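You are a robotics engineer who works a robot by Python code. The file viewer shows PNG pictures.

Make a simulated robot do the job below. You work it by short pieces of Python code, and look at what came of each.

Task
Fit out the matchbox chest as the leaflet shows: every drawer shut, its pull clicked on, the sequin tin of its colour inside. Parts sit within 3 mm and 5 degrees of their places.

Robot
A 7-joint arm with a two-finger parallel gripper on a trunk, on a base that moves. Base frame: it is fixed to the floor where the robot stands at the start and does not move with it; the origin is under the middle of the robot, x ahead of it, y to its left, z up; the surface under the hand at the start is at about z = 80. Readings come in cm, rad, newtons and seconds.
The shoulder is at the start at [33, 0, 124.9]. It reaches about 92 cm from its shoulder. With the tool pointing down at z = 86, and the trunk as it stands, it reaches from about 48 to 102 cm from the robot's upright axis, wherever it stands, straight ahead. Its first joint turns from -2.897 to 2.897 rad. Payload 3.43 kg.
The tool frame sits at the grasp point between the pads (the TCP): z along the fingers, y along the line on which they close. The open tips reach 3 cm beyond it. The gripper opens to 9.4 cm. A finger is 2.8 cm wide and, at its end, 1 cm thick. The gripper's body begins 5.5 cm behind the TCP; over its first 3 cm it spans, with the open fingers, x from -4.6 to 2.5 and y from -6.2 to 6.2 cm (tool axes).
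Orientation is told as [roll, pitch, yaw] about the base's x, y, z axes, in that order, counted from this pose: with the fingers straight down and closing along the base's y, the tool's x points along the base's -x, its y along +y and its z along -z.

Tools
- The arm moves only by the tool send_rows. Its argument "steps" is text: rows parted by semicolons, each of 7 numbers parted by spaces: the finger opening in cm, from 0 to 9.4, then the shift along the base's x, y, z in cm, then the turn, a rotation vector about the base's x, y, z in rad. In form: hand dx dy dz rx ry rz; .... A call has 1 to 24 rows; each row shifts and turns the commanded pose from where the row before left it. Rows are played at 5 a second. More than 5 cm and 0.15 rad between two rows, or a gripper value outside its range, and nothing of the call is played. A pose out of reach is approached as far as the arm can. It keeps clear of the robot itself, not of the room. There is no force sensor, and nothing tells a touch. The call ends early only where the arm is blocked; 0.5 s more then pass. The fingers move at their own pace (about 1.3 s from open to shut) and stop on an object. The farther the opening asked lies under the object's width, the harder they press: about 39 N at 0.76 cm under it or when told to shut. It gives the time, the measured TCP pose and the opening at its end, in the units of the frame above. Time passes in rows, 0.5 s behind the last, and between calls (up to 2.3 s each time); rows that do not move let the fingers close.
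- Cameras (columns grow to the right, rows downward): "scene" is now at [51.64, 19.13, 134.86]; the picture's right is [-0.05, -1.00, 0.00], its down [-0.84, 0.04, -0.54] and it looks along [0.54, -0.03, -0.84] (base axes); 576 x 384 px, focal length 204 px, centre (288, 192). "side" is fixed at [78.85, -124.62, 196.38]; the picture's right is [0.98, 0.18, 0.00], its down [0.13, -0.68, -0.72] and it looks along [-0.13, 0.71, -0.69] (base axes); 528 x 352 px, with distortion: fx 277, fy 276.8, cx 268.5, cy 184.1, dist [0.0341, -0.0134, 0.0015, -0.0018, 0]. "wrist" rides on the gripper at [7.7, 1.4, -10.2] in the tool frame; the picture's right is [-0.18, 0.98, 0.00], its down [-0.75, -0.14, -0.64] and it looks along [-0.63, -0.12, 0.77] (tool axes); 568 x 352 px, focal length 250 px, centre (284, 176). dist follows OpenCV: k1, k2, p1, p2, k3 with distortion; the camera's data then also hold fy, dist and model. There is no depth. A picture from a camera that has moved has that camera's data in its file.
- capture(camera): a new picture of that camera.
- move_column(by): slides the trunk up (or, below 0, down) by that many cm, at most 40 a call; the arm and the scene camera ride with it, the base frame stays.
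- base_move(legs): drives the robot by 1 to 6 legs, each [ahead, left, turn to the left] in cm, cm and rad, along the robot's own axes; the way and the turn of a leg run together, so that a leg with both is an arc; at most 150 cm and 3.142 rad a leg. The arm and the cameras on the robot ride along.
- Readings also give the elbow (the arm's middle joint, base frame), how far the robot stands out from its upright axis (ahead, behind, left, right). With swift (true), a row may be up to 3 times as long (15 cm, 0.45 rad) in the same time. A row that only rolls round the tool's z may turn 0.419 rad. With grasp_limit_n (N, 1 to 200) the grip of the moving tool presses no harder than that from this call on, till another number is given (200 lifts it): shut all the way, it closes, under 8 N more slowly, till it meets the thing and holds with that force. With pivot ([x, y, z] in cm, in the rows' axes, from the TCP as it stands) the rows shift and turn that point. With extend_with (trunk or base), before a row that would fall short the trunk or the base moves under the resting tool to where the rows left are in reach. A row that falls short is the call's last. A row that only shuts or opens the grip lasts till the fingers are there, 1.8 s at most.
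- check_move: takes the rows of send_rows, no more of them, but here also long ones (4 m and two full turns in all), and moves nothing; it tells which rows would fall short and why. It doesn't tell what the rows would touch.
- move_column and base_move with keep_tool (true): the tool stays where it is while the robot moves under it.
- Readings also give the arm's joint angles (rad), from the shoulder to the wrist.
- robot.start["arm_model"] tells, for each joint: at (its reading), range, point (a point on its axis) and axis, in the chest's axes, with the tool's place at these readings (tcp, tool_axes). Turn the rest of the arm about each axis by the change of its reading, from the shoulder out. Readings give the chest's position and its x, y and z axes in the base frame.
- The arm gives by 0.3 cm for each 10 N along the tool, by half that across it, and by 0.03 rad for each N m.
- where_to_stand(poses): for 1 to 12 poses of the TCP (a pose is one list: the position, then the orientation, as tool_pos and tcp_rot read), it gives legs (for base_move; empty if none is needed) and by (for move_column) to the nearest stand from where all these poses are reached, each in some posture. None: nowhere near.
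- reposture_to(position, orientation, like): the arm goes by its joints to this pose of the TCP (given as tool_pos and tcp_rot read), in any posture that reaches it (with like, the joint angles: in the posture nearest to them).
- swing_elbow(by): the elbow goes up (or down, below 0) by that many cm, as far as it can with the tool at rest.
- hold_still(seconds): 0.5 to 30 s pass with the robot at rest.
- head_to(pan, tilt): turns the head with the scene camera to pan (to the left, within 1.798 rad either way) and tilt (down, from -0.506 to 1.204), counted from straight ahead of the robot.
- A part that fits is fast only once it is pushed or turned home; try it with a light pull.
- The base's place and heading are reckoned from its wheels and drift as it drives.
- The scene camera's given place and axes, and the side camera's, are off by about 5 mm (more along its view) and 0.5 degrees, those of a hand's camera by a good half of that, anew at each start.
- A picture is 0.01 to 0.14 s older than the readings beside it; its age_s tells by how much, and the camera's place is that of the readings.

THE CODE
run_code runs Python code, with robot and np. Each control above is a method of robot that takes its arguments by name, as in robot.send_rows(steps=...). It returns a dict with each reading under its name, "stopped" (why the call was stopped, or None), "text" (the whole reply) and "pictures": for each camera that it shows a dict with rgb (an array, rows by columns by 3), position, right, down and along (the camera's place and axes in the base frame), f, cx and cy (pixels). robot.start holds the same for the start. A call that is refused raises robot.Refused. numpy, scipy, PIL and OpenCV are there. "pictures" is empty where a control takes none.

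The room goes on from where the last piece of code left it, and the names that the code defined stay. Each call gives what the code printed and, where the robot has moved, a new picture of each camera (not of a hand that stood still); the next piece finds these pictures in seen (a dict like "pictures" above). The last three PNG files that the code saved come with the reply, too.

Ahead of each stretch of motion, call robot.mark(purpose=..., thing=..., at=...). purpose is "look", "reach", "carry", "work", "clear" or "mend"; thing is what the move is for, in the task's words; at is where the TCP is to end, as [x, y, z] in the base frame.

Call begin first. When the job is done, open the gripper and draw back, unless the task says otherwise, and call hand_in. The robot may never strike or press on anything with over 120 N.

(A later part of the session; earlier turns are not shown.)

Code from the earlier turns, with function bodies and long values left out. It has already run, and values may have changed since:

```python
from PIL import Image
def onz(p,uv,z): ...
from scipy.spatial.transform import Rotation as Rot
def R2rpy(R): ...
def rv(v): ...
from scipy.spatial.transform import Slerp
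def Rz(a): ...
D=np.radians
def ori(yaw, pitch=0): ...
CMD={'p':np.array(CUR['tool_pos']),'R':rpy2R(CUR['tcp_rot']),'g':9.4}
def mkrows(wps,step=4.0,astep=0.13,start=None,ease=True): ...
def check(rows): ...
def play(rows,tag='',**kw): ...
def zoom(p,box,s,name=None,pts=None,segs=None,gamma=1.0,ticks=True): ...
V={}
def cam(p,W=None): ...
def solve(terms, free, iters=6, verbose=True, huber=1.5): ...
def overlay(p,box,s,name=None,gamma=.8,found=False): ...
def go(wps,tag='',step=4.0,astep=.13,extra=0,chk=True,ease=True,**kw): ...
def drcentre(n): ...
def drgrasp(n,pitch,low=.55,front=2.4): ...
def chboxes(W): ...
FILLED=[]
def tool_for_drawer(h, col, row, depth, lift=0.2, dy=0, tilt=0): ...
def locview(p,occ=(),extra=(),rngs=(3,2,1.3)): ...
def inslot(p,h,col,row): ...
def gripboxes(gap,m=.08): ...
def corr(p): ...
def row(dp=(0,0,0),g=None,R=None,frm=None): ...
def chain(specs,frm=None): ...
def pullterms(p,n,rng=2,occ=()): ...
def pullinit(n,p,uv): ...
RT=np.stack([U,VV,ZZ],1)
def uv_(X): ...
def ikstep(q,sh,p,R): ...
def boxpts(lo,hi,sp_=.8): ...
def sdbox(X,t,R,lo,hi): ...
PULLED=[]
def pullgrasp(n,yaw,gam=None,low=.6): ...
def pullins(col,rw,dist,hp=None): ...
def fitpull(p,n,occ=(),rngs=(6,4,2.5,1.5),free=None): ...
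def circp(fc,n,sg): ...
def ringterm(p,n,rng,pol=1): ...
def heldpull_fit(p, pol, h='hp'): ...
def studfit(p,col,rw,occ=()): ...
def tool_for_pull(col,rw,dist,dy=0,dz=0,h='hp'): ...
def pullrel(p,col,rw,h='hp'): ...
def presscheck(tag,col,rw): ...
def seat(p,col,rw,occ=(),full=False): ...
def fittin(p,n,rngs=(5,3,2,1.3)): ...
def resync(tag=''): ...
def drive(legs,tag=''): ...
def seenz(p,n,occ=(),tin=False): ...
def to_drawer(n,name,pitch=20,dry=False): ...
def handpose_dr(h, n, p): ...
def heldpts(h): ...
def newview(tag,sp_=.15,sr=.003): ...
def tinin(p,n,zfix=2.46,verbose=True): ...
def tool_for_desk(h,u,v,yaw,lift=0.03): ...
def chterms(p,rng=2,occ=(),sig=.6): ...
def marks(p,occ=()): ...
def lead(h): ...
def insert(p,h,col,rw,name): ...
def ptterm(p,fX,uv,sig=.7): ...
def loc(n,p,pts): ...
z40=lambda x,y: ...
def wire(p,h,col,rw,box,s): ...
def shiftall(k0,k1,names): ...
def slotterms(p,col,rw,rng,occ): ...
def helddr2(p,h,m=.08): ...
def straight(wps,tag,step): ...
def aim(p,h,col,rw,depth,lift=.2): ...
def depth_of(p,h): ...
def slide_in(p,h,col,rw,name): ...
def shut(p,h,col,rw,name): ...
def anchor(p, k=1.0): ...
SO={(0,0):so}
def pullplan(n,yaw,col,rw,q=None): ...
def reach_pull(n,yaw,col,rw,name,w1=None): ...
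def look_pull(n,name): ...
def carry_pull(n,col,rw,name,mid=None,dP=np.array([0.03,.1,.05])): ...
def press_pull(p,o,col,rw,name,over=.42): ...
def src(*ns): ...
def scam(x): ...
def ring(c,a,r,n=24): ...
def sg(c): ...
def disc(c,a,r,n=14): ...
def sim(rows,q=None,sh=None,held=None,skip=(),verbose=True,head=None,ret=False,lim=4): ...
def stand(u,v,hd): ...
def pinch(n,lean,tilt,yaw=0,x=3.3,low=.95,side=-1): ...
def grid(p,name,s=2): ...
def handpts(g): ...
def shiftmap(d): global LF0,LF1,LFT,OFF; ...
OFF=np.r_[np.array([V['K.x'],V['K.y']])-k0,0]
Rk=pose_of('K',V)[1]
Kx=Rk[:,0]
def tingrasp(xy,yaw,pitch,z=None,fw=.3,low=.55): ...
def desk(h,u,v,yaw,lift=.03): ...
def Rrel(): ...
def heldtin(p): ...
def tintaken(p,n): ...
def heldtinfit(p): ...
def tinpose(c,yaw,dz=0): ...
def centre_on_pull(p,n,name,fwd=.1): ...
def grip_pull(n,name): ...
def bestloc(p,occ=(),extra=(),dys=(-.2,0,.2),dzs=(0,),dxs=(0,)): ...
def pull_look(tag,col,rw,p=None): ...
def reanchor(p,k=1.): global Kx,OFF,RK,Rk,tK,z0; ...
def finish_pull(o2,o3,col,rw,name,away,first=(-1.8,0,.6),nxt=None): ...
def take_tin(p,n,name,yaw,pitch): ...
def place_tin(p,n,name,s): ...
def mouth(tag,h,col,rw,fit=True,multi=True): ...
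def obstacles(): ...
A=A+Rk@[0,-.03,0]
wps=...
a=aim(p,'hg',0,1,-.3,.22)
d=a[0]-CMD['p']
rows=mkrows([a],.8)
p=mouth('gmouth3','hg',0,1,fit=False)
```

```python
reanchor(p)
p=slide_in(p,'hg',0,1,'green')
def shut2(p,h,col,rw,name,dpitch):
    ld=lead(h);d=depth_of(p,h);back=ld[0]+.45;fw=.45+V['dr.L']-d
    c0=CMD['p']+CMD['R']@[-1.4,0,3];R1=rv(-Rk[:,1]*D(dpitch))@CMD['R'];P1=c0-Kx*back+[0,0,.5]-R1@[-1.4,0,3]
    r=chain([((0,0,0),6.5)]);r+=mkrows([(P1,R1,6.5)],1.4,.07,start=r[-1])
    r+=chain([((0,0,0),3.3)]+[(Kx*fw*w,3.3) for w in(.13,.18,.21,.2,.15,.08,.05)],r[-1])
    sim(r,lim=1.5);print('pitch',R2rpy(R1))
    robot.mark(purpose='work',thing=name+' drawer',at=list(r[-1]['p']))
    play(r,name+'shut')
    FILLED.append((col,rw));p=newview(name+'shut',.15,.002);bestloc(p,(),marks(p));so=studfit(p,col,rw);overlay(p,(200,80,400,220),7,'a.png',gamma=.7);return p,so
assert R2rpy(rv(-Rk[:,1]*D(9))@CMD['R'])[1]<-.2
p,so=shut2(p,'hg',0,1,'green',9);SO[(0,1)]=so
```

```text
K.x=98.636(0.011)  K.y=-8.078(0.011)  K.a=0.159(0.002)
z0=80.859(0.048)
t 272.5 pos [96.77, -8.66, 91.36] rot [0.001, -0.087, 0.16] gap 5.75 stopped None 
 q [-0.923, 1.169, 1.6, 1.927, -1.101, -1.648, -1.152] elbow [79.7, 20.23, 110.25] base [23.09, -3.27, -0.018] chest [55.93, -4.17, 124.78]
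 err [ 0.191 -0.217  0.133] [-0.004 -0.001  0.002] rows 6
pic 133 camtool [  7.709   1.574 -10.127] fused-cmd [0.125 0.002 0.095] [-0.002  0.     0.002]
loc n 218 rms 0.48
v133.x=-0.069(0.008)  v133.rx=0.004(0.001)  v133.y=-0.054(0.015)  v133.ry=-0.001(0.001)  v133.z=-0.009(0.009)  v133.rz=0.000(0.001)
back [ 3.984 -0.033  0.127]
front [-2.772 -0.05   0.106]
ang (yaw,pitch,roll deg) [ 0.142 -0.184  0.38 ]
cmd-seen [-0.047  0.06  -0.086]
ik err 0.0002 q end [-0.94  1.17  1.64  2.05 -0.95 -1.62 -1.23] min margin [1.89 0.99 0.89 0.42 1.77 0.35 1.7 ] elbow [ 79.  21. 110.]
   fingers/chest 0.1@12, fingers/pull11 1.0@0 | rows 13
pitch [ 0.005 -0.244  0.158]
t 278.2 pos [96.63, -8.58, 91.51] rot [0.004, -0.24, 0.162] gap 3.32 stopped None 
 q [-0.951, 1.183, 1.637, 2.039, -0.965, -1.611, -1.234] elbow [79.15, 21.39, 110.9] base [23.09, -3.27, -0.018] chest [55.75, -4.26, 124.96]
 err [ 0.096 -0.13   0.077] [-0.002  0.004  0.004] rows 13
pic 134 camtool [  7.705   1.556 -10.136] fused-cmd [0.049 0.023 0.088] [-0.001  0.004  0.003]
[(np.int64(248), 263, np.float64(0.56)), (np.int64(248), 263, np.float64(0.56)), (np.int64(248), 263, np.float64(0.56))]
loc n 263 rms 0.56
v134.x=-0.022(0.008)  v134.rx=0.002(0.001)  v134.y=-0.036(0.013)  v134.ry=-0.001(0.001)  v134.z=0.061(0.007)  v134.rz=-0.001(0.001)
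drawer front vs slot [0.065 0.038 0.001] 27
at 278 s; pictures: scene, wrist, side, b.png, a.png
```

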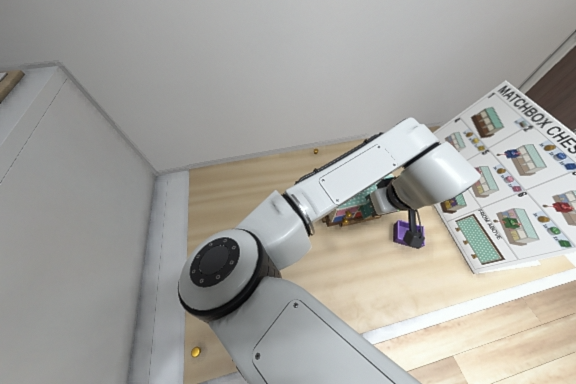

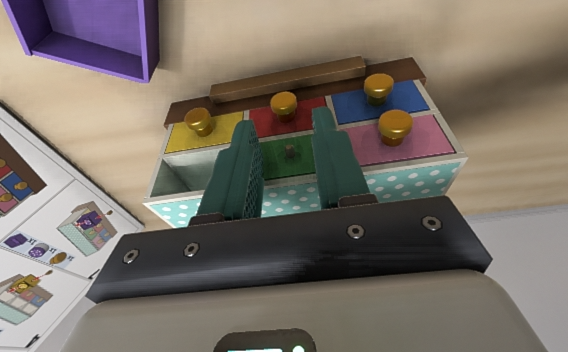

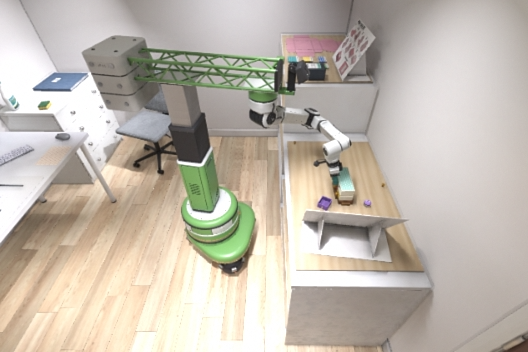

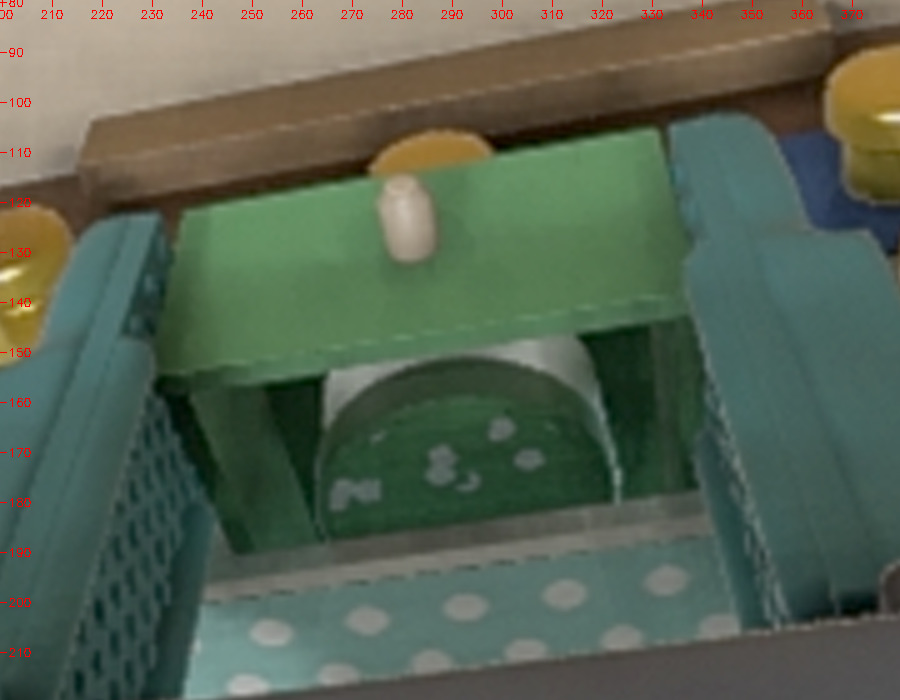

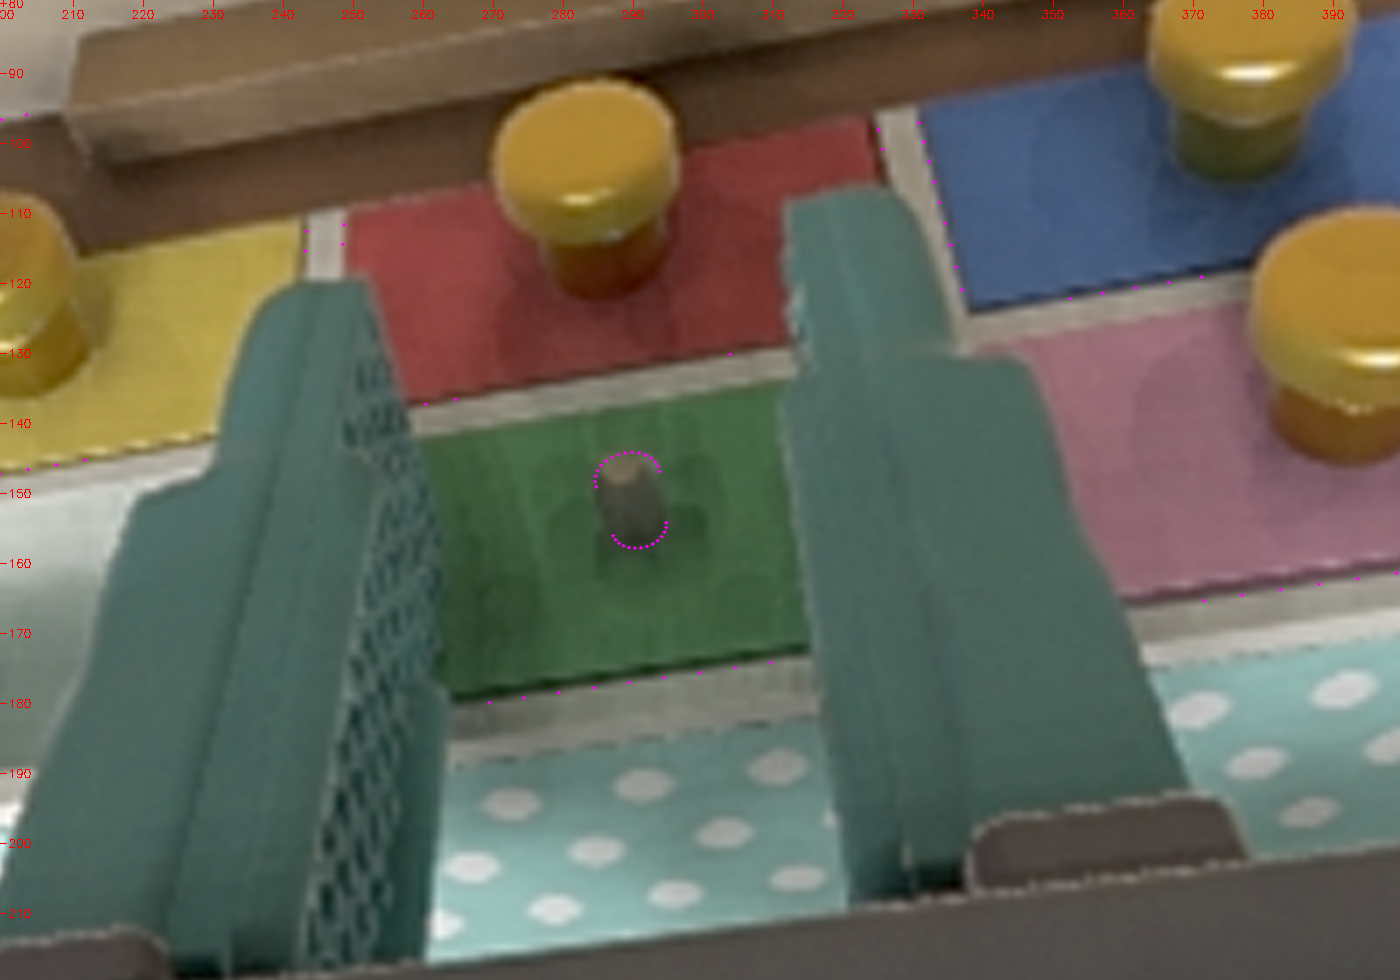

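```python
for c_ in PULLED:print(c_,end=' ');seat(p,*c_);seat(p,*c_,full=True)
zoom(p,(140,60,480,240),4.4,'a.png',gamma=.8)
reanchor(p,.7);V['PE.x'],V['PE.y']=71.1,35.25
for yaw in(-100,-70,-45,-20,5):
    G,RG=pullgrasp('PE',yaw,low=.45);Rm=Slerp([0,1],Rot.from_matrix([CMD['R'],RG]))
    w1=[(CMD['p']-3.5*Kx+[0,0,.5],Rm(.03).as_matrix(),3.3),(G+RT@[2,-10,7],Rm(.85).as_matrix(),3.3),(G+[0,0,2.5],RG,3.3),(G,RG,3.3)]
    print(yaw,end=' ');sim(mkrows(w1,4),skip=['PE'],lim=6)
```

```text
(1, 0) pull foot vs seat [-0.015  0.005  0.   ] 44 0.63
pull foot vs seat [ 0.004 -0.001  0.001] 56 0.69
(0, 0) pull foot vs seat [ 0.06  -0.059  0.   ] 44 0.57
pull foot vs seat [ 0.1   -0.058  0.001] 56 0.64
(-1, 0) pull foot vs seat [ 0.059 -0.07   0.   ] 44 0.62
pull foot vs seat [ 0.098 -0.075  0.001] 54 0.74
(1, 1) pull foot vs seat [-0.016 -0.076  0.001] 45 0.64
pull foot vs seat [ 0.017 -0.059  0.001] 57 0.69
K.x=98.651(0.011)  K.y=-8.052(0.011)  K.a=0.159(0.002)
z0=80.816(0.048)
-100 ik err 0.0001 q end [-1.59  1.72  2.53  2.17 -0.37 -1.29  0.61] min margin [1.27 0.27 0.03 0.2  1.74 0.29 1.75] elbow [ 57.  33. 128.]
   fingers/desk 0.5@18, fingers/chest 2.5@0, fingers/pull11 2.9@0, fingers/pull00 3.2@0, fingers/pull-10 4.0@0, body/desk 4.2@18, fingers/pull10 4.3@0 | rows 19
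-70 ik err 0.0000 q end [-1.51  1.66  2.42  1.96 -0.81 -1.44  0.45] min margin [1.32 0.42 0.15 0.33 1.65 0.29 1.74] elbow [ 61.  33. 125.]
   fingers/desk 0.5@15, fingers/chest 2.6@0, fingers/pull11 2.9@0, fingers/pull00 3.2@0, fingers/pull-10 4.0@0, body/desk 4.2@15, fingers/pull10 4.3@0 | rows 16
-45 ik err 0.0001 q end [-1.53  1.55  2.27  1.74 -1.05 -1.6   0.39] min margin [1.29 0.53 0.29 0.37 1.56 0.29 1.74] elbow [ 60.  33. 122.]
   fingers/desk 0.5@14, fingers/chest 2.6@0, fingers/pull11 2.9@0, fingers/pull00 3.2@0, fingers/pull-10 4.0@0, body/desk 4.2@14, fingers/pull10 4.3@0 | rows 15
-20 ik err 0.0001 q end [-1.56  1.46  2.15  1.49 -1.24 -1.73  0.3 ] min margin [1.27 0.63 0.41 0.39 1.47 0.2  1.73] elbow [ 59.  32. 119.]
   fingers/desk 0.5@15, fingers/chest 2.5@0, fingers/pull11 2.9@0, fingers/pull00 3.1@0, fingers/pull-10 4.0@0, body/desk 4.2@15, fingers/pull10 4.2@0 | rows 16
5 ik err 0.0001 q end [-1.58  1.37  2.05  1.25 -1.38 -1.84  0.16] min margin [1.22 0.72 0.52 0.39 1.37 0.13 1.71] elbow [ 59.  32. 116.]
   fingers/desk 0.5@15, fingers/chest 2.5@0, fingers/pull11 2.9@0, fingers/pull00 3.1@0, housing/cabinet 3.1@15, fore/cabinet 3.3@14, fingers/pull-10 4.0@0, body/desk 4.2@15, fingers/pull10 4.2@0 | rows 16
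at 278 s; pictures: a.png
```

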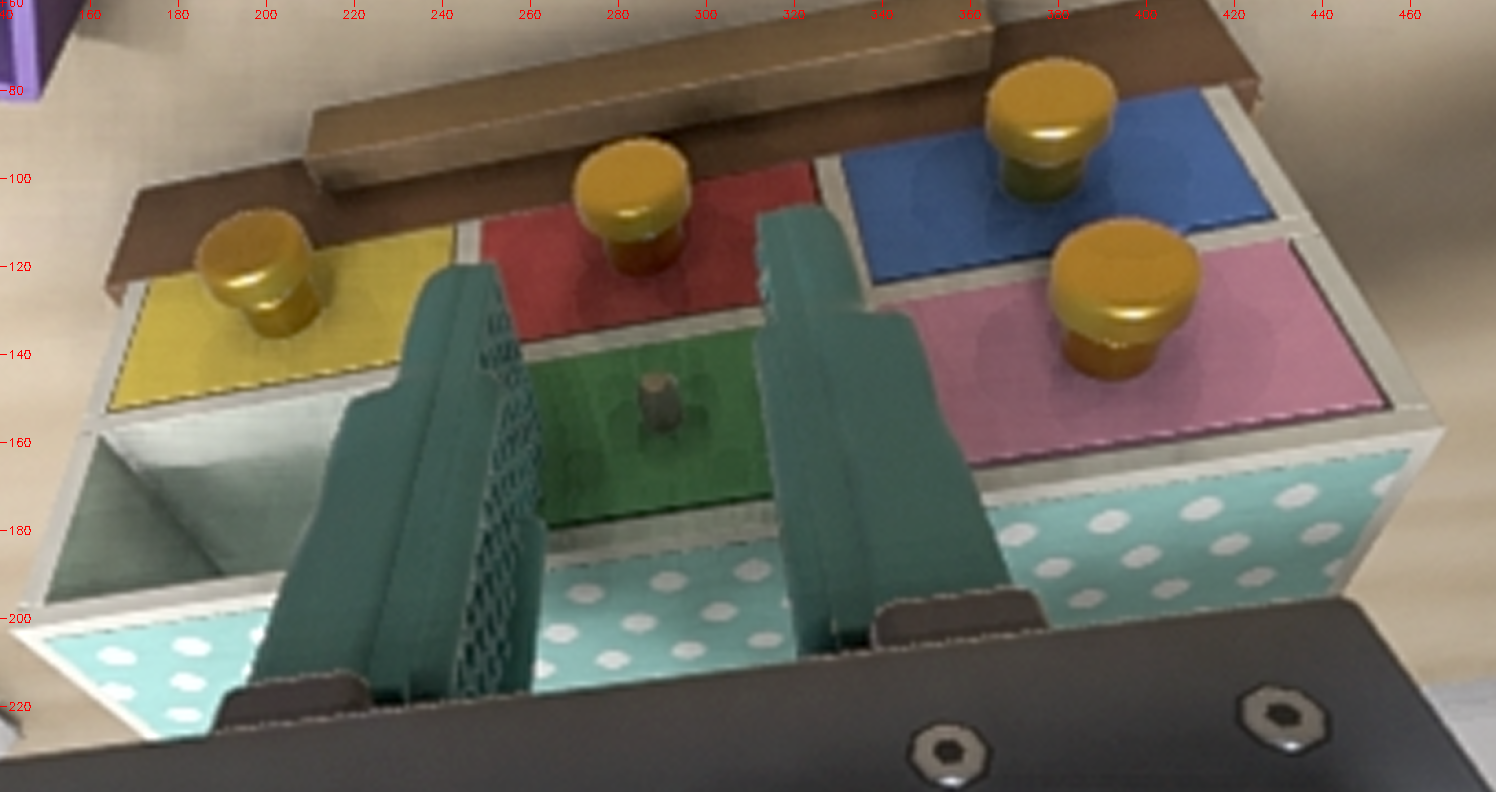

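```python
G,RG=pullgrasp('PE',-28,low=.45);Rm=Slerp([0,1],Rot.from_matrix([CMD['R'],RG]))
w1=[(CMD['p']-3.5*Kx+[0,0,.5],Rm(.03).as_matrix(),3.3),(G+RT@[2.5,-10,6],Rm(.85).as_matrix(),3.3),(G+[0,0,2.5],RG,3.3),(G+[0,0,1.5],RG,3.3)]
q,best,_,_=sim(mkrows(w1,4),skip=['PE'],ret=True);assert min(v[0] for k,v in best.items() if k!=('fingers','desk'))>1.5
robot.mark(purpose='reach',thing='pull for the green drawer',at=list(G))
go(w1,'gpull0',step=4);p=look_pull('PE','green');overlay(p,(220,80,350,190),8,'a.png',gamma=.8)
```

```text
ik err 0.0001 q end [-1.56  1.52  2.18  1.6  -1.2  -1.7   0.33] min margin [1.28 0.61 0.39 0.4  1.5  0.24 1.73] elbow [ 59.  33. 121.]
   fingers/desk 2.0@14, fingers/chest 2.5@0, fingers/pull11 2.9@0, fingers/pull00 3.1@0 | rows 15
t 281.7 pos [72.12, 34.7, 86.12] rot [-0.004, 0.782, -0.484] gap 3.32 stopped None 
 q [-1.588, 1.497, 2.145, 1.602, -1.183, -1.738, 0.34] elbow [58.97, 32.54, 120.12] base [23.09, -3.27, -0.018] chest [55.74, -4.25, 124.98]
 err [ 0.021 -0.019  0.243] [-0.004 -0.002  0.008] rows 15
pic 135 camtool [ 7.615  1.519 -9.99 ] fused-cmd [-0.065  0.042  0.114] [-0.003 -0.     0.008]
PE 17 1.29 [71.1  35.25] -> 70.99481083161801 35.02568732896966
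hp.x=-2.915(0.007)  hp.y=-0.235(0.015)  hp.z=4.402(0.008)  hp.a=0.635(0.000)  hp.b=-0.677(0.000)  hp.c=-0.430(0.000)
at 282 s; pictures: scene, wrist, side, a.png
```

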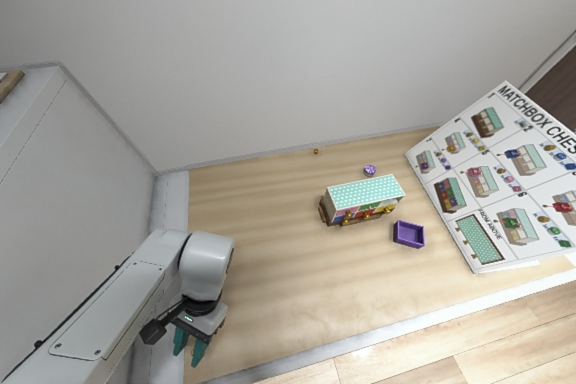

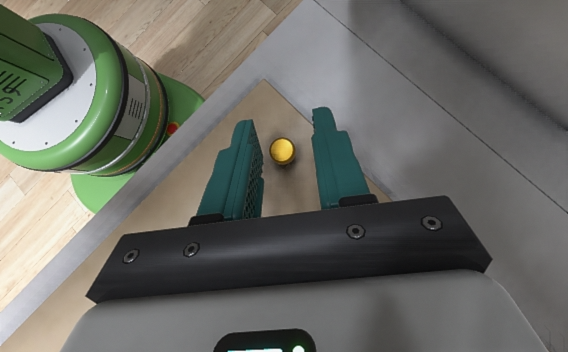

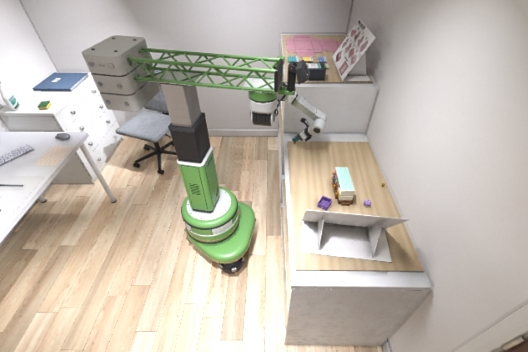

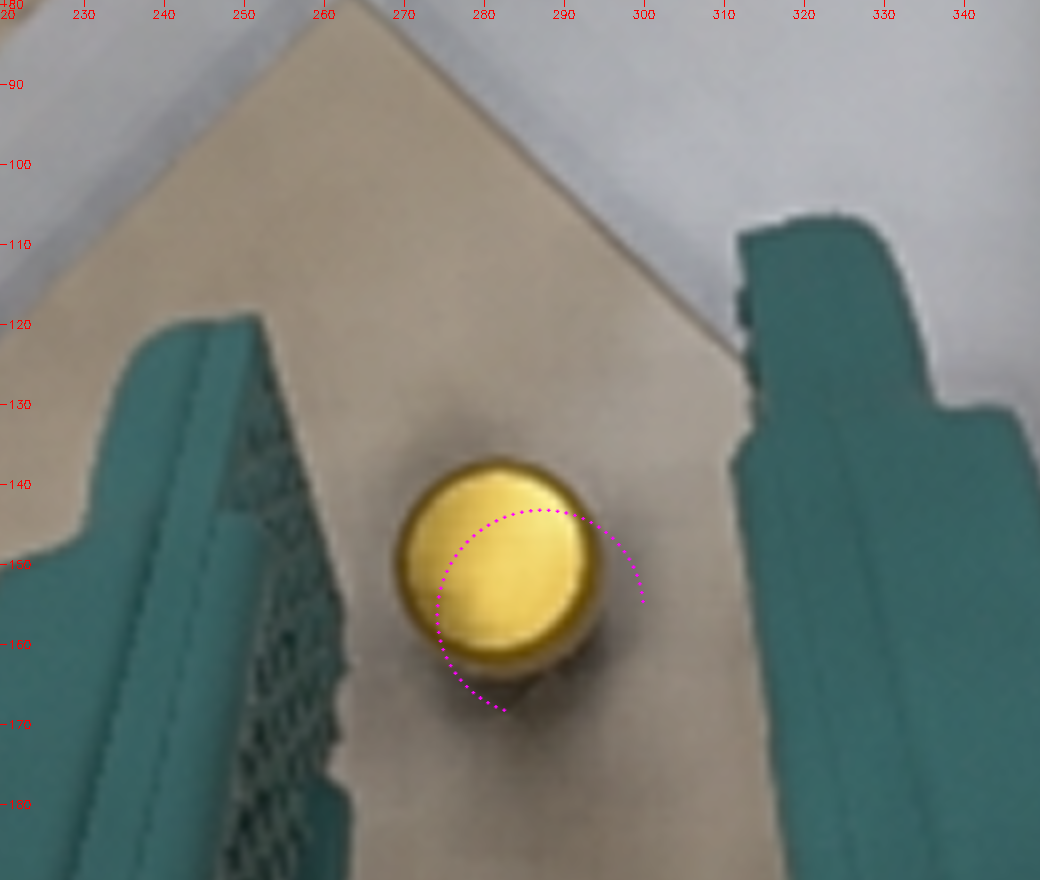

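```python
ZK=V['z0'];V['z0']=80.87
X=onz(cam(p),(281.8,149.7),V['z0']+1.35);V['PE.x'],V['PE.y']=X[:2]
for rng in(2.5,1.3):T=ringterm(p,'PE',rng);solve(T,['PE.x','PE.y'],iters=3,verbose=False)
print(X,V['PE.x'],V['PE.y'],len(T[0](V)))
dP,dR=corr(p);G,RG=pullgrasp('PE',-28,low=.45);G=G+dP*[1,1,.5]+Rz(D(-28))@[.1,0,0]
d=G-CMD['p'];print(d)
play(chain([(d*[.75,.75,.4],3.3),(d*[.25,.25,.4],3.3),(d*[0,0,.2],3.3)]),'gpull1');p=look_pull('PE','green')
p=centre_on_pull(p,'PE','green');p=grip_pull('PE','green');V['z0']=ZK
G=CMD['p'].copy();I,RI=tool_for_pull(0,1,1.15,dy=SO[(0,1)][1]);I=I+Rk@[-.03,-.05,0];Rm=Slerp([0,1],Rot.from_matrix([CMD['R'],RI]))
wps=[(G+[.3,-.5,2.5],None,0),((G+I)/2+[2.5,0,3],Rm(.45).as_matrix(),0),(I+Rk@[-2.2,6,.3],Rm(.9).as_matrix(),0),(I+Rk@[-1.3,0,0],RI,0)]
rows=mkrows(wps,4);rows+=chain([(Rk@[.6,0,0],0),(Rk@[.45,0,0],0),(Rk@[.25,0,0],0)],rows[-1])
sim([dict(r,gap=1.7) for r in rows]);print(check(rows))
```

```text
[70.407 34.99  82.22 ] 70.4272688275641 34.9820713688519 49
[-0.519 -0.357 -1.503]
t 282.6 pos [71.59, 34.34, 84.53] rot [-0.002, 0.782, -0.484] gap 3.32 stopped None 
 q [-1.592, 1.471, 2.162, 1.597, -1.161, -1.726, 0.328] elbow [58.66, 32.34, 119.21] base [23.09, -3.27, -0.018] chest [55.74, -4.25, 124.97]
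 err [ 0.01  -0.022  0.155] [-0.003 -0.002  0.006] rows 3
pic 136 camtool [  7.624   1.429 -10.189] fused-cmd [-0.057  0.004  0.11 ] [-0.002 -0.002  0.007]
PE 47 0.3 [70.427 34.982] -> 70.41938066804336 35.00914121539526
hp.x=-1.644(0.007)  hp.y=0.060(0.015)  hp.z=3.463(0.008)  hp.a=0.636(0.000)  hp.b=-0.675(0.000)  hp.c=-0.431(0.000)
t 283.8 pos [71.63, 34.35, 84.55] rot [-0.005, 0.786, -0.485] gap 1.65 stopped None 
 q [-1.59, 1.471, 2.161, 1.595, -1.161, -1.728, 0.328] elbow [58.66, 32.34, 119.21] base [23.09, -3.27, -0.018] chest [55.74, -4.25, 124.98]
 err [ 0.05  -0.012  0.175] [-0.003  0.002  0.007] rows 1
pic 137 camtool [  7.672   1.494 -10.114] fused-cmd [-0.036  0.035  0.122] [-0.001  0.002  0.008]
22 0.12
hp.x=-1.634(0.007)  hp.y=0.015(0.014)  hp.z=3.472(0.008)  hp.a=0.636(0.000)  hp.b=-0.675(0.000)  hp.c=-0.431(0.000)
ik err 0.0002 q end [-1.21  0.87  1.87  2.42 -0.12 -1.66 -1.17] min margin [1.22 0.65 0.43 0.11 1.62 0.25 1.81] elbow [ 69.  20. 100.]
   fingers/chest 1.7@18, fingers/pull11 1.8@13, fingers/pull00 1.8@18, fingers/desk 2.8@0, fingers/pull10 3.5@13, fingers/pull-10 4.0@18 | rows 19
every row is in reach
at 284 s; pictures: scene, wrist, side, a.png, b.png
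```

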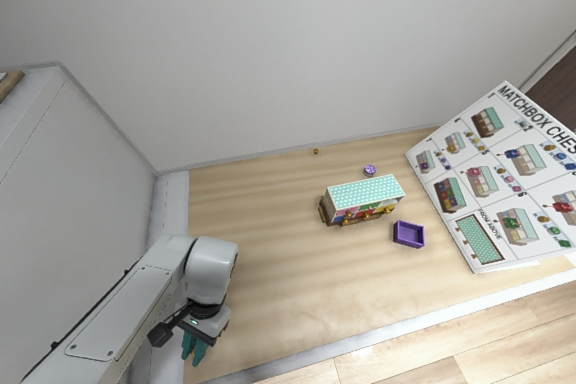

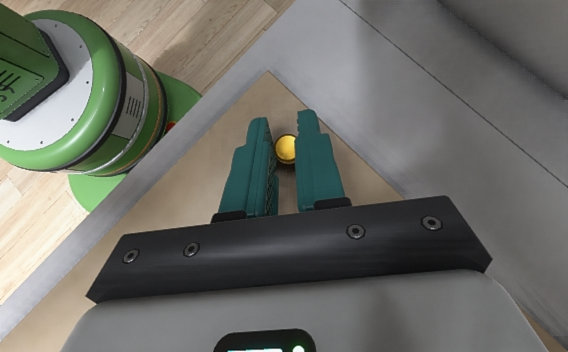

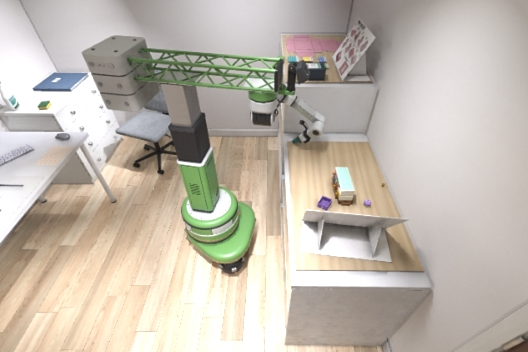

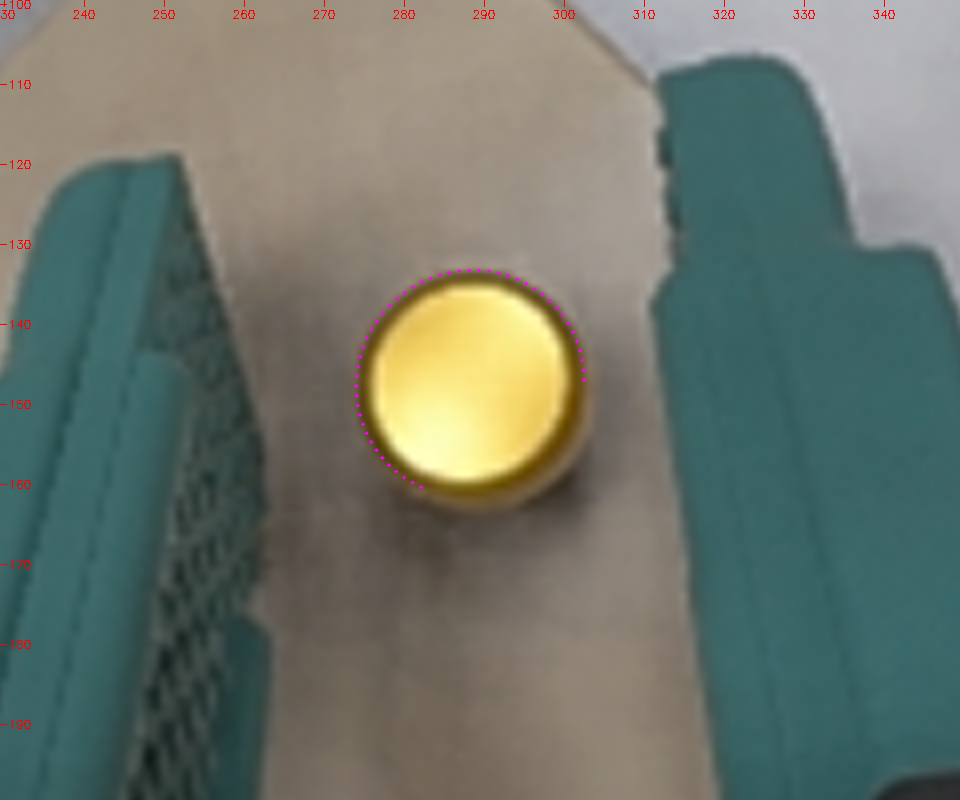

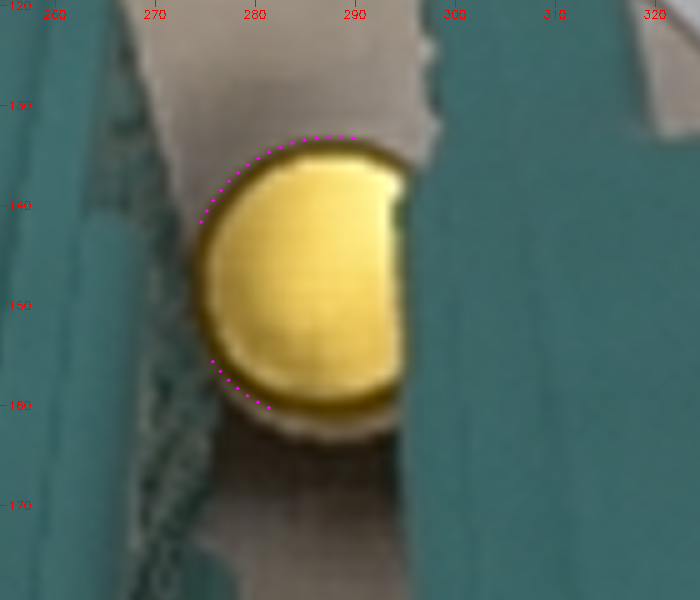

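```python
robot.mark(purpose='carry',thing='pull for the green drawer',at=list(I+1.2*Kx))
play(rows,'gpull3');p,o=pull_look('gpull3',0,1);print(o);overlay(p,(150,40,440,240),5,'a.png',gamma=.7)
```

```text
t 287.9 pos [93.97, -8.91, 90.41] rot [-0.006, -0.787, 0.156] gap 1.64 stopped None 
 q [-1.222, 0.871, 1.854, 2.419, -0.131, -1.662, -1.171] elbow [68.97, 20.45, 100.14] base [23.09, -3.27, -0.018] chest [55.75, -4.26, 124.91]
 err [ 0.049 -0.074  0.071] [-0.004  0.001 -0.007] rows 19
pic 138 camtool [  7.654   1.515 -10.068] fused-cmd [0.059 0.055 0.067] [-0.004  0.001 -0.005]
[(np.int64(317), 360, np.float64(0.65)), (np.int64(317), 360, np.float64(0.65)), (np.int64(316), 359, np.float64(0.65))]
loc n 360 rms 0.65
v138.x=-0.064(0.008)  v138.rx=0.000(0.000)  v138.y=-0.077(0.010)  v138.ry=0.001(0.001)  v138.z=-0.053(0.007)  v138.rz=0.003(0.001)
pull base vs stud foot [-1.192 -0.045  0.005] axis [-1.     0.002  0.002]
cmd-seen [ 0.009  0.02  -0.014]
[-1.192 -0.082  0.005]
at 288 s; pictures: scene, wrist, side, a.png
```

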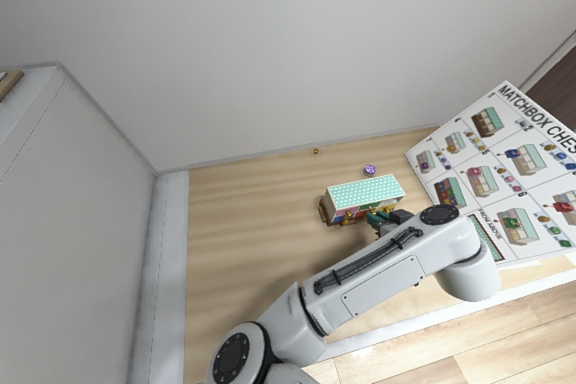

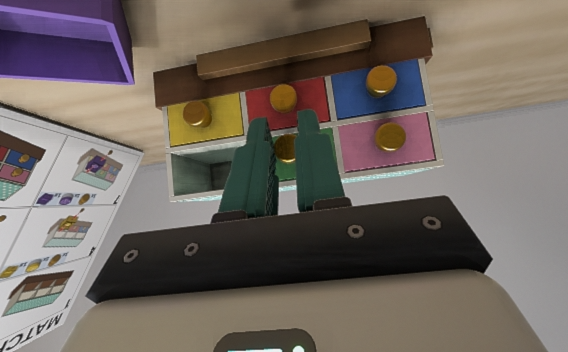

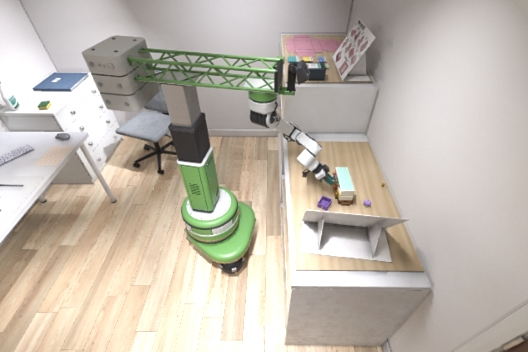

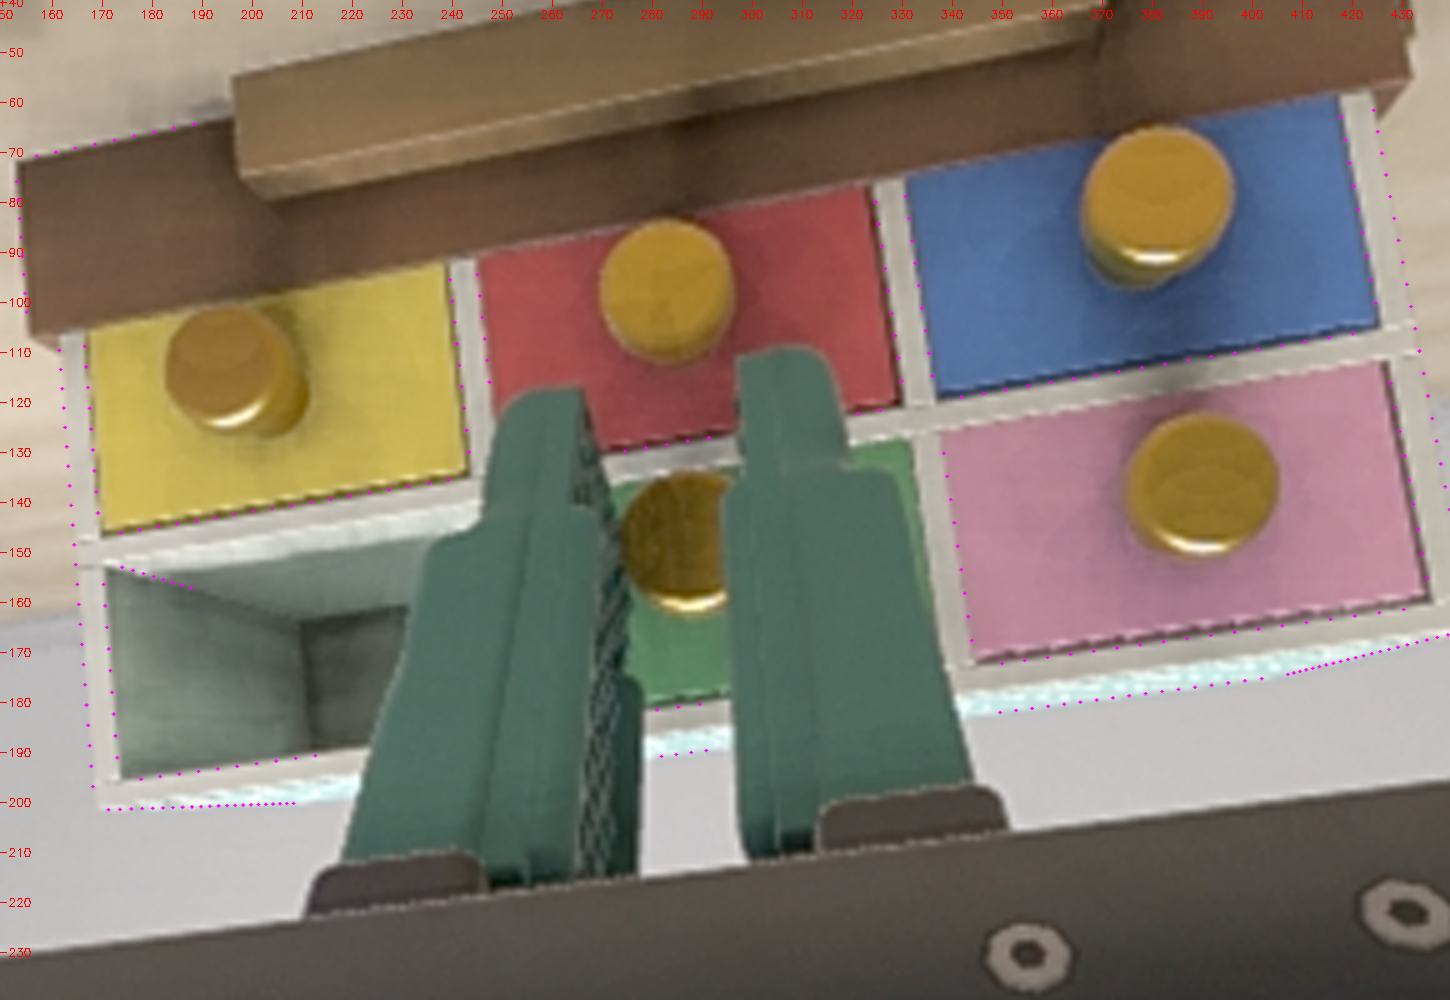

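```python
reanchor(p);o=pullrel(p,0,1);o[1]-=SO[(0,1)][1]
o2,o3=press_pull(p,o,0,1,'green')
```

```text
K.x=98.717(0.011)  K.y=-7.990(0.011)  K.a=0.156(0.002)
z0=80.869(0.048)
pull base vs stud foot [-1.192 -0.045  0.005] axis [-1.     0.002  0.002]
t 288.8 pos [94.84, -8.75, 90.42] rot [-0.006, -0.787, 0.156] gap 1.64 stopped None 
 q [-1.218, 0.873, 1.836, 2.402, -0.145, -1.648, -1.161] elbow [68.77, 20.42, 100.37] base [23.09, -3.27, -0.018] chest [55.75, -4.26, 124.91]
 err [ 0.148 -0.108  0.056] [-0.004  0.001 -0.007] rows 3
pic 139 camtool [  7.837   1.479 -10.393] fused-cmd [0.015 0.023 0.085] [-0.004  0.001 -0.005]
loc n 289 rms 0.57
v139.x=-0.041(0.009)  v139.rx=0.001(0.001)  v139.y=0.108(0.011)  v139.ry=-0.003(0.001)  v139.z=-0.074(0.008)  v139.rz=-0.002(0.001)
pull base vs stud foot [-0.456  0.123  0.043] axis [-1.     0.004 -0.001]
cmd - seen (chest axes) [-0.006 -0.147 -0.068]
t 289.6 pos [95.22, -8.73, 90.53] rot [-0.006, -0.781, 0.158] gap 1.64 stopped None 
 q [-1.21, 0.871, 1.819, 2.388, -0.157, -1.644, -1.152] elbow [69.82, 20.22, 100.22] base [23.08, -3.27, -0.018] chest [55.82, -4.09, 124.79]
 err [-0.277 -0.215  0.246] [-0.005  0.007 -0.005] rows 3
pic 140 camtool [  7.735   1.528 -10.071] fused-cmd [-0.155  0.004  0.137] [-0.005  0.007 -0.003]
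loc n 289 rms 0.57
v140.x=-0.174(0.008)  v140.rx=0.002(0.001)  v140.y=-0.012(0.010)  v140.ry=-0.005(0.001)  v140.z=-0.071(0.007)  v140.rz=-0.003(0.001)
pull base vs stud foot [-0.078  0.04   0.043] axis [-1.     0.003  0.002]
cmd - seen (chest axes) [ 0.428 -0.062 -0.158]
pressed by 0.4944780216640088
t 290.5 pos [94.54, -8.82, 90.5] rot [-0.003, -0.79, 0.157] gap 1.64 stopped None 
 q [-1.222, 0.869, 1.843, 2.409, -0.138, -1.651, -1.161] elbow [68.74, 20.49, 100.43] base [23.1, -3.26, -0.018] chest [55.81, -4.17, 124.84]
 err [ 0.124 -0.135  0.136] [-0.002 -0.002 -0.004] rows 3
pic 141 camtool [  7.756   1.573 -10.092] fused-cmd [0.07  0.036 0.073] [-0.002 -0.    -0.003]
loc n 291 rms 0.59
v141.x=-0.068(0.009)  v141.rx=-0.000(0.001)  v141.y=0.032(0.011)  v141.ry=-0.003(0.001)  v141.z=-0.062(0.008)  v141.rz=-0.004(0.001)
pull base vs stud foot [-0.677  0.058  0.042] axis [-1.     0.004 -0.003]
cmd - seen (chest axes) [-0.062 -0.083 -0.06 ]
at 291 s; pictures: scene, wrist, side, a.png
```

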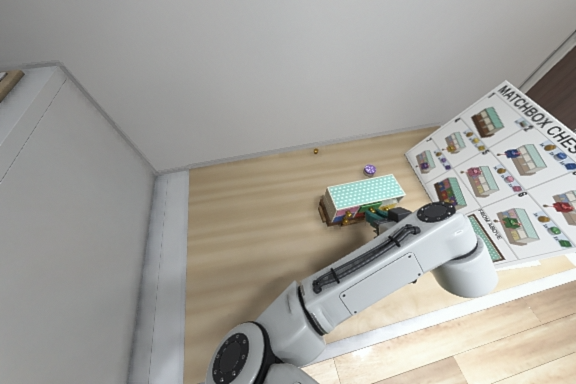

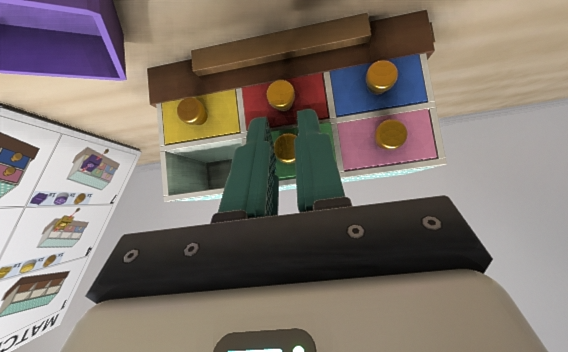

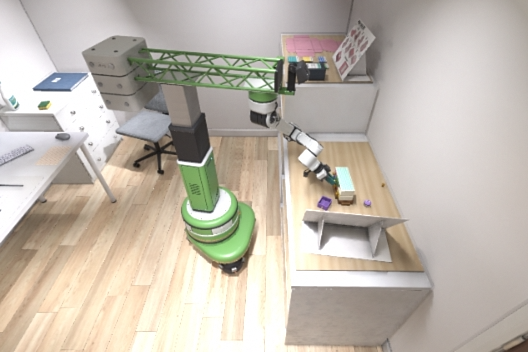

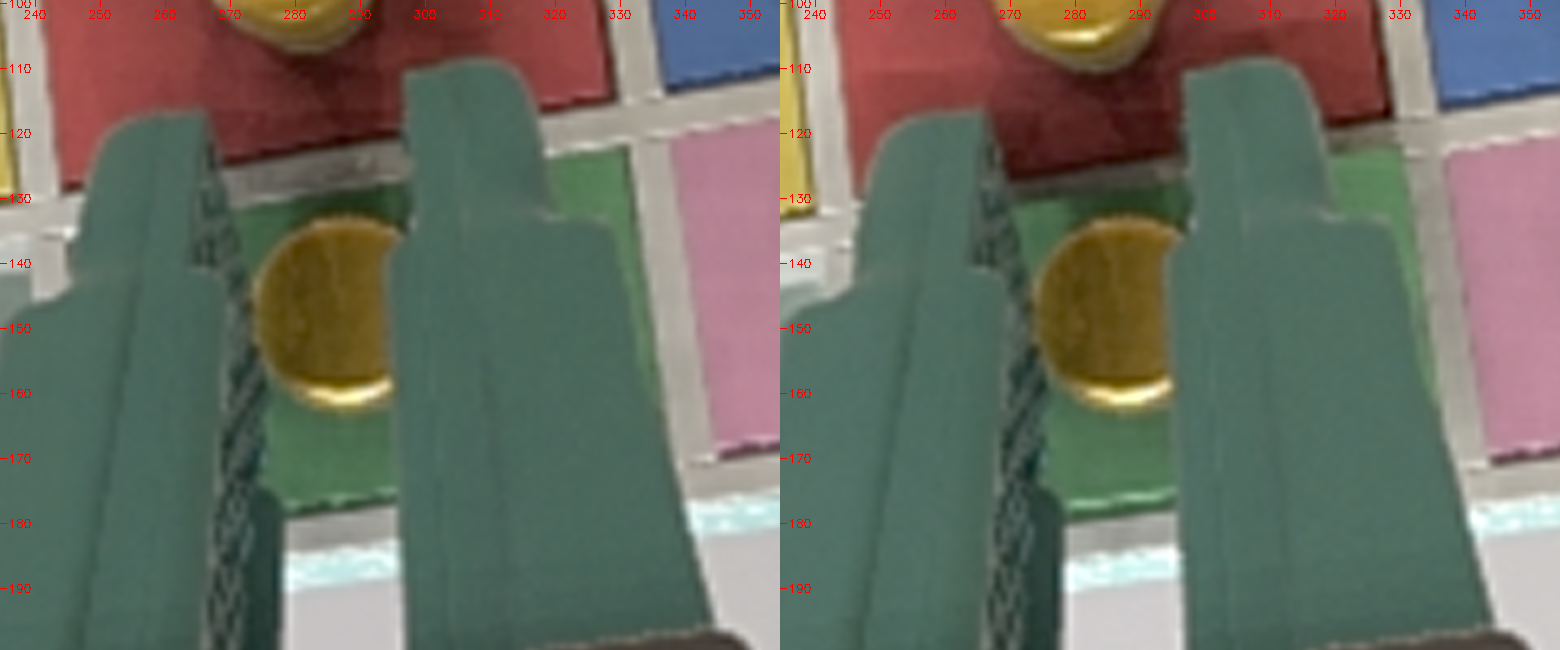

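```python
az=np.degrees(V['Dv.a']);p0=CMD['p']+.7*Kx;print(az,uv_(np.array([V['tv.x'],V['tv.y'],0])-OFF))
Gt,Rt=tingrasp((V['tv.x'],V['tv.y']),-10,0);Rm=Slerp([0,1],Rot.from_matrix([CMD['R'],Rt]))
aw=[(p0+Rk@[-1.5,0,.9],None,3.2),(p0+Rk@[-1.2,-1.5,6],Rm(.25).as_matrix(),3.6),(p0+Rk@[10,-7,7.5],Rm(.75).as_matrix(),4.5),(Gt+[-.8,0,6.5],Rt,5),(Gt+[0,0,3.5],Rt,5)]
r1=mkrows(aw+[(Gt,Rt,5)],3,start=dict(CMD,p=p0,g=2.8));PULLED.append((0,1));q=sim(r1,skip=['tv'],lim=5);PULLED.pop()
Pt,Rp=tingrasp(drcentre('Dv'),az-90,0,V['z0']+.44)
w2=[(Gt+[0,0,3.5],None,0),(Gt+Rk@[-4,-2.5,11],None,0),(Pt+Rk@[6,-2,10.5],Rp,0),(Pt+[0,0,4.5],Rp,0),(Pt,Rp,0)]
TINH=boxpts(np.array([-1.9,-1.9,1.5]),np.array([1.9,1.9,3.6]))
r2=mkrows(w2,4,start=r1[-1]);q=sim([dict(r,gap=3.7) for r in r2],q,held=TINH,skip=['tv','Dv'],lim=5)
for pitch in(8,12,15):
    G,RG=drgrasp('Dv',pitch);Rm=Slerp([0,1],Rot.from_matrix([Rp,RG]))
    r3=mkrows([(Pt+[0,0,3.3],None,4),((Pt+G)/2+[0,0,5.5],Rm(.4).as_matrix(),6),(G+[0,0,4.2],RG,7.4),(G,RG,7.4)],2.5,start=r2[-1]);print(pitch,end=' ');q3=sim(r3,q,skip=['tv','Dv'],lim=5)
I,RI=pullins(-1,1,3.5);st=dict(p=I+[3,0,1],R=Rk@ori(0,14),g=3.3);qs=np.array([-0.8,1.1,1.6,2.05,-0.9,-1.65,-1.3])
for yaw in(-170,-140,-110,-90,100,130,160):
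    G,RG=pullgrasp('PF',yaw,low=.45);Rs=[ori(9+(yaw-9)*s,14-59*s) for s in(.1,.45,.85)]
    rows=mkrows([(st['p']+[-2,0,6],Rs[0],3.3),(RT@[103,-24,98]+OFF,Rs[1],3.3),(G+[-4,0,7],Rs[2],3.3),(G+[0,0,2],RG,3.3),(G,RG,3.3)],4,start=st);print(yaw,end=' ');sim(rows,qs,skip=['PF','tv','Dv'],lim=5)
```

```text
68.04481803178648 [110.075 -33.729   0.   ]
ik err 0.0002 q end [-0.3   1.04  1.09  0.89 -0.87 -1.56 -0.29] min margin [1.65 1.07 0.72 0.12 1.95 0.09 1.84] elbow [ 88.   2. 108.]
   fingers/desk 0.5@13, fingers/pull01 0.7@0, cam/chest 2.0@13, fingers/chest 2.0@0, fingers/pull00 2.8@0, fingers/pull11 2.8@0, fingers/pull-10 3.9@0, fingers/pull10 3.9@0, fingers/plinth 4.8@13 | rows 14
ik err 0.0001 q end [-0.69  0.77  1.45  1.85 -0.81 -1.86 -0.62] min margin [2.17 1.04 1.12 0.66 1.88 0.02 2.33] elbow [78. 10. 99.]
   held/desk 0.4@10, held/chest 0.8@5, body/chest 1.0@10, fingers/desk 1.0@10, fingers/chest 1.1@5, fingers/pull-10 2.8@10, fingers/plinth 3.8@10, held/plinth 3.9@10, held/pull-10 4.0@8, body/pull-10 4.2@10 | rows 11
8 ik err 0.0000 q end [-0.54  0.85  1.5   1.83 -0.77 -1.9  -2.35] min margin [2.19 1.26 1.07 0.63 2.   0.03 0.62] elbow [ 82.   7. 100.]
   fingers/desk 0.6@16, body/chest 1.3@0, fingers/pull-10 3.1@1, fingers/plinth 3.9@16, fingers/chest 4.3@1 | rows 17
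12 ik err 0.0000 q end [-0.48  0.91  1.54  1.82 -0.79 -1.9  -2.42] min margin [2.19 1.2  1.02 0.62 1.99 0.03 0.56] elbow [ 83.   6. 102.]
   fingers/desk 0.5@16, body/chest 1.3@0, fingers/pull-10 3.1@1, fingers/plinth 3.9@16, cam/leaflet 4.1@16, fingers/chest 4.4@1 | rows 17
15 ik err 0.0000 q end [-0.44  0.95  1.58  1.81 -0.8  -1.91 -2.47] min margin [2.19 1.15 0.99 0.61 1.98 0.02 0.51] elbow [ 85.   5. 103.]
   fingers/desk 0.5@16, body/chest 1.3@0, fingers/pull-10 3.1@1, cam/leaflet 3.3@16, fingers/plinth 3.9@16, fingers/chest 4.4@1 | rows 17
-170 ik err 0.0000 q end [-0.63  1.39  1.95  1.15 -0.72 -0.7   1.87] min margin [2.1  0.64 0.61 0.49 1.51 0.27 1.12] elbow [ 87.  14. 117.]
   fingers/desk 0.4@26, fingers/upstand 0.8@26, fingers/wall 1.2@25, fingers/chest 2.8@0, cam/wall 4.1@24, body/desk 4.2@26, fingers/pull-10 4.3@0, housing/chest 4.3@26, wrist/chest 4.9@26 | rows 27
-140 ik err 0.0000 q end [-0.4   1.38  1.95  0.94 -0.76 -1.07  1.47] min margin [2.1  0.67 0.61 0.49 1.5  0.24 1.53] elbow [ 90.   7. 117.]
   fingers/upstand 0.0@22, fingers/wall 0.2@21, fingers/desk 0.5@22, cam/wall 2.5@20, fingers/chest 2.9@0, body/wall 3.0@20, body/desk 4.2@22, fingers/pull-10 4.6@0 | rows 23
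-110 ik err 0.0003 q end [ 0.01  1.24  1.27  0.14 -0.4  -1.23  1.51] min margin [2.11 0.7  0.73 0.1  1.49 0.2  1.5 ] elbow [ 91.  -8. 114.]
   fingers/upstand -0.2@19, fingers/wall -0.1@18, body/wall 0.1@18, fingers/desk 0.4@19, cam/wall 0.8@18, housing/wall 1.2@15, fore/wall 2.1@16, body/upstand 3.0@19, fingers/chest 3.1@0, wrist/wall 3.8@17 | rows 20
-90 ik err 0.1134 q end [ 0.22  1.12 -0.8   0.46  1.44 -1.37  1.58] min margin [2.11 0.72 0.89 0.11 1.42 0.18 1.4 ] elbow [ 90.  -9. 111.]
   body/wall -1.6@15, cam/wall -0.1@15, fingers/upstand -0.1@16, fingers/wall -0.0@15, housing/wall 0.1@11, fore/wall 0.3@14, fingers/desk 0.5@16, wrist/wall 0.6@14, body/upstand 2.0@16, fingers/chest 3.2@0 | rows 17
100 ik err 0.1009 q end [-0.2   1.28 -2.28  0.43  1.4  -1.39 -0.92] min margin [2.12 0.78 0.29 0.1  1.29 0.12 1.44] elbow [ 89.   5. 112.]
   housing/wall -2.4@14, body/wall -2.2@14, wrist/wall -1.4@14, fingers/upstand -0.1@16, fingers/wall -0.0@15, fingers/desk 0.5@16, body/upstand 2.0@16, fore/wall 2.2@12, cam/wall 2.6@15, fingers/chest 3.2@0 | rows 17
130 ik err 0.0000 q end [-0.55  0.92  0.74  0.55 -1.36 -1.06 -1.79] min margin [2.12 1.04 1.04 0.5  1.5  0.1  1.15] elbow [ 84.  10. 104.]
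   fingers/upstand -0.2@19, fingers/wall -0.1@18, body/wall 0.2@18, fingers/desk 0.5@19, body/upstand 3.0@19, fingers/chest 3.0@0, cam/wall 3.6@18, wrist/wall 3.8@17, body/desk 4.2@19 | rows 20
160 ik err 0.0000 q end [-0.68  0.74  0.79  1.04 -0.83 -0.88 -2.66] min margin [2.09 1.05 1.03 0.5  1.68 0.08 0.31] elbow [78. 11. 99.]
   fingers/upstand 0.0@23, fingers/wall 0.2@22, fingers/desk 0.4@23, fingers/chest 2.9@0, body/wall 3.0@21, cam/wall 4.0@22, body/desk 4.2@23, fingers/pull-10 4.6@0 | rows 24
at 291 s; pictures: none, as the robot has not moved
```

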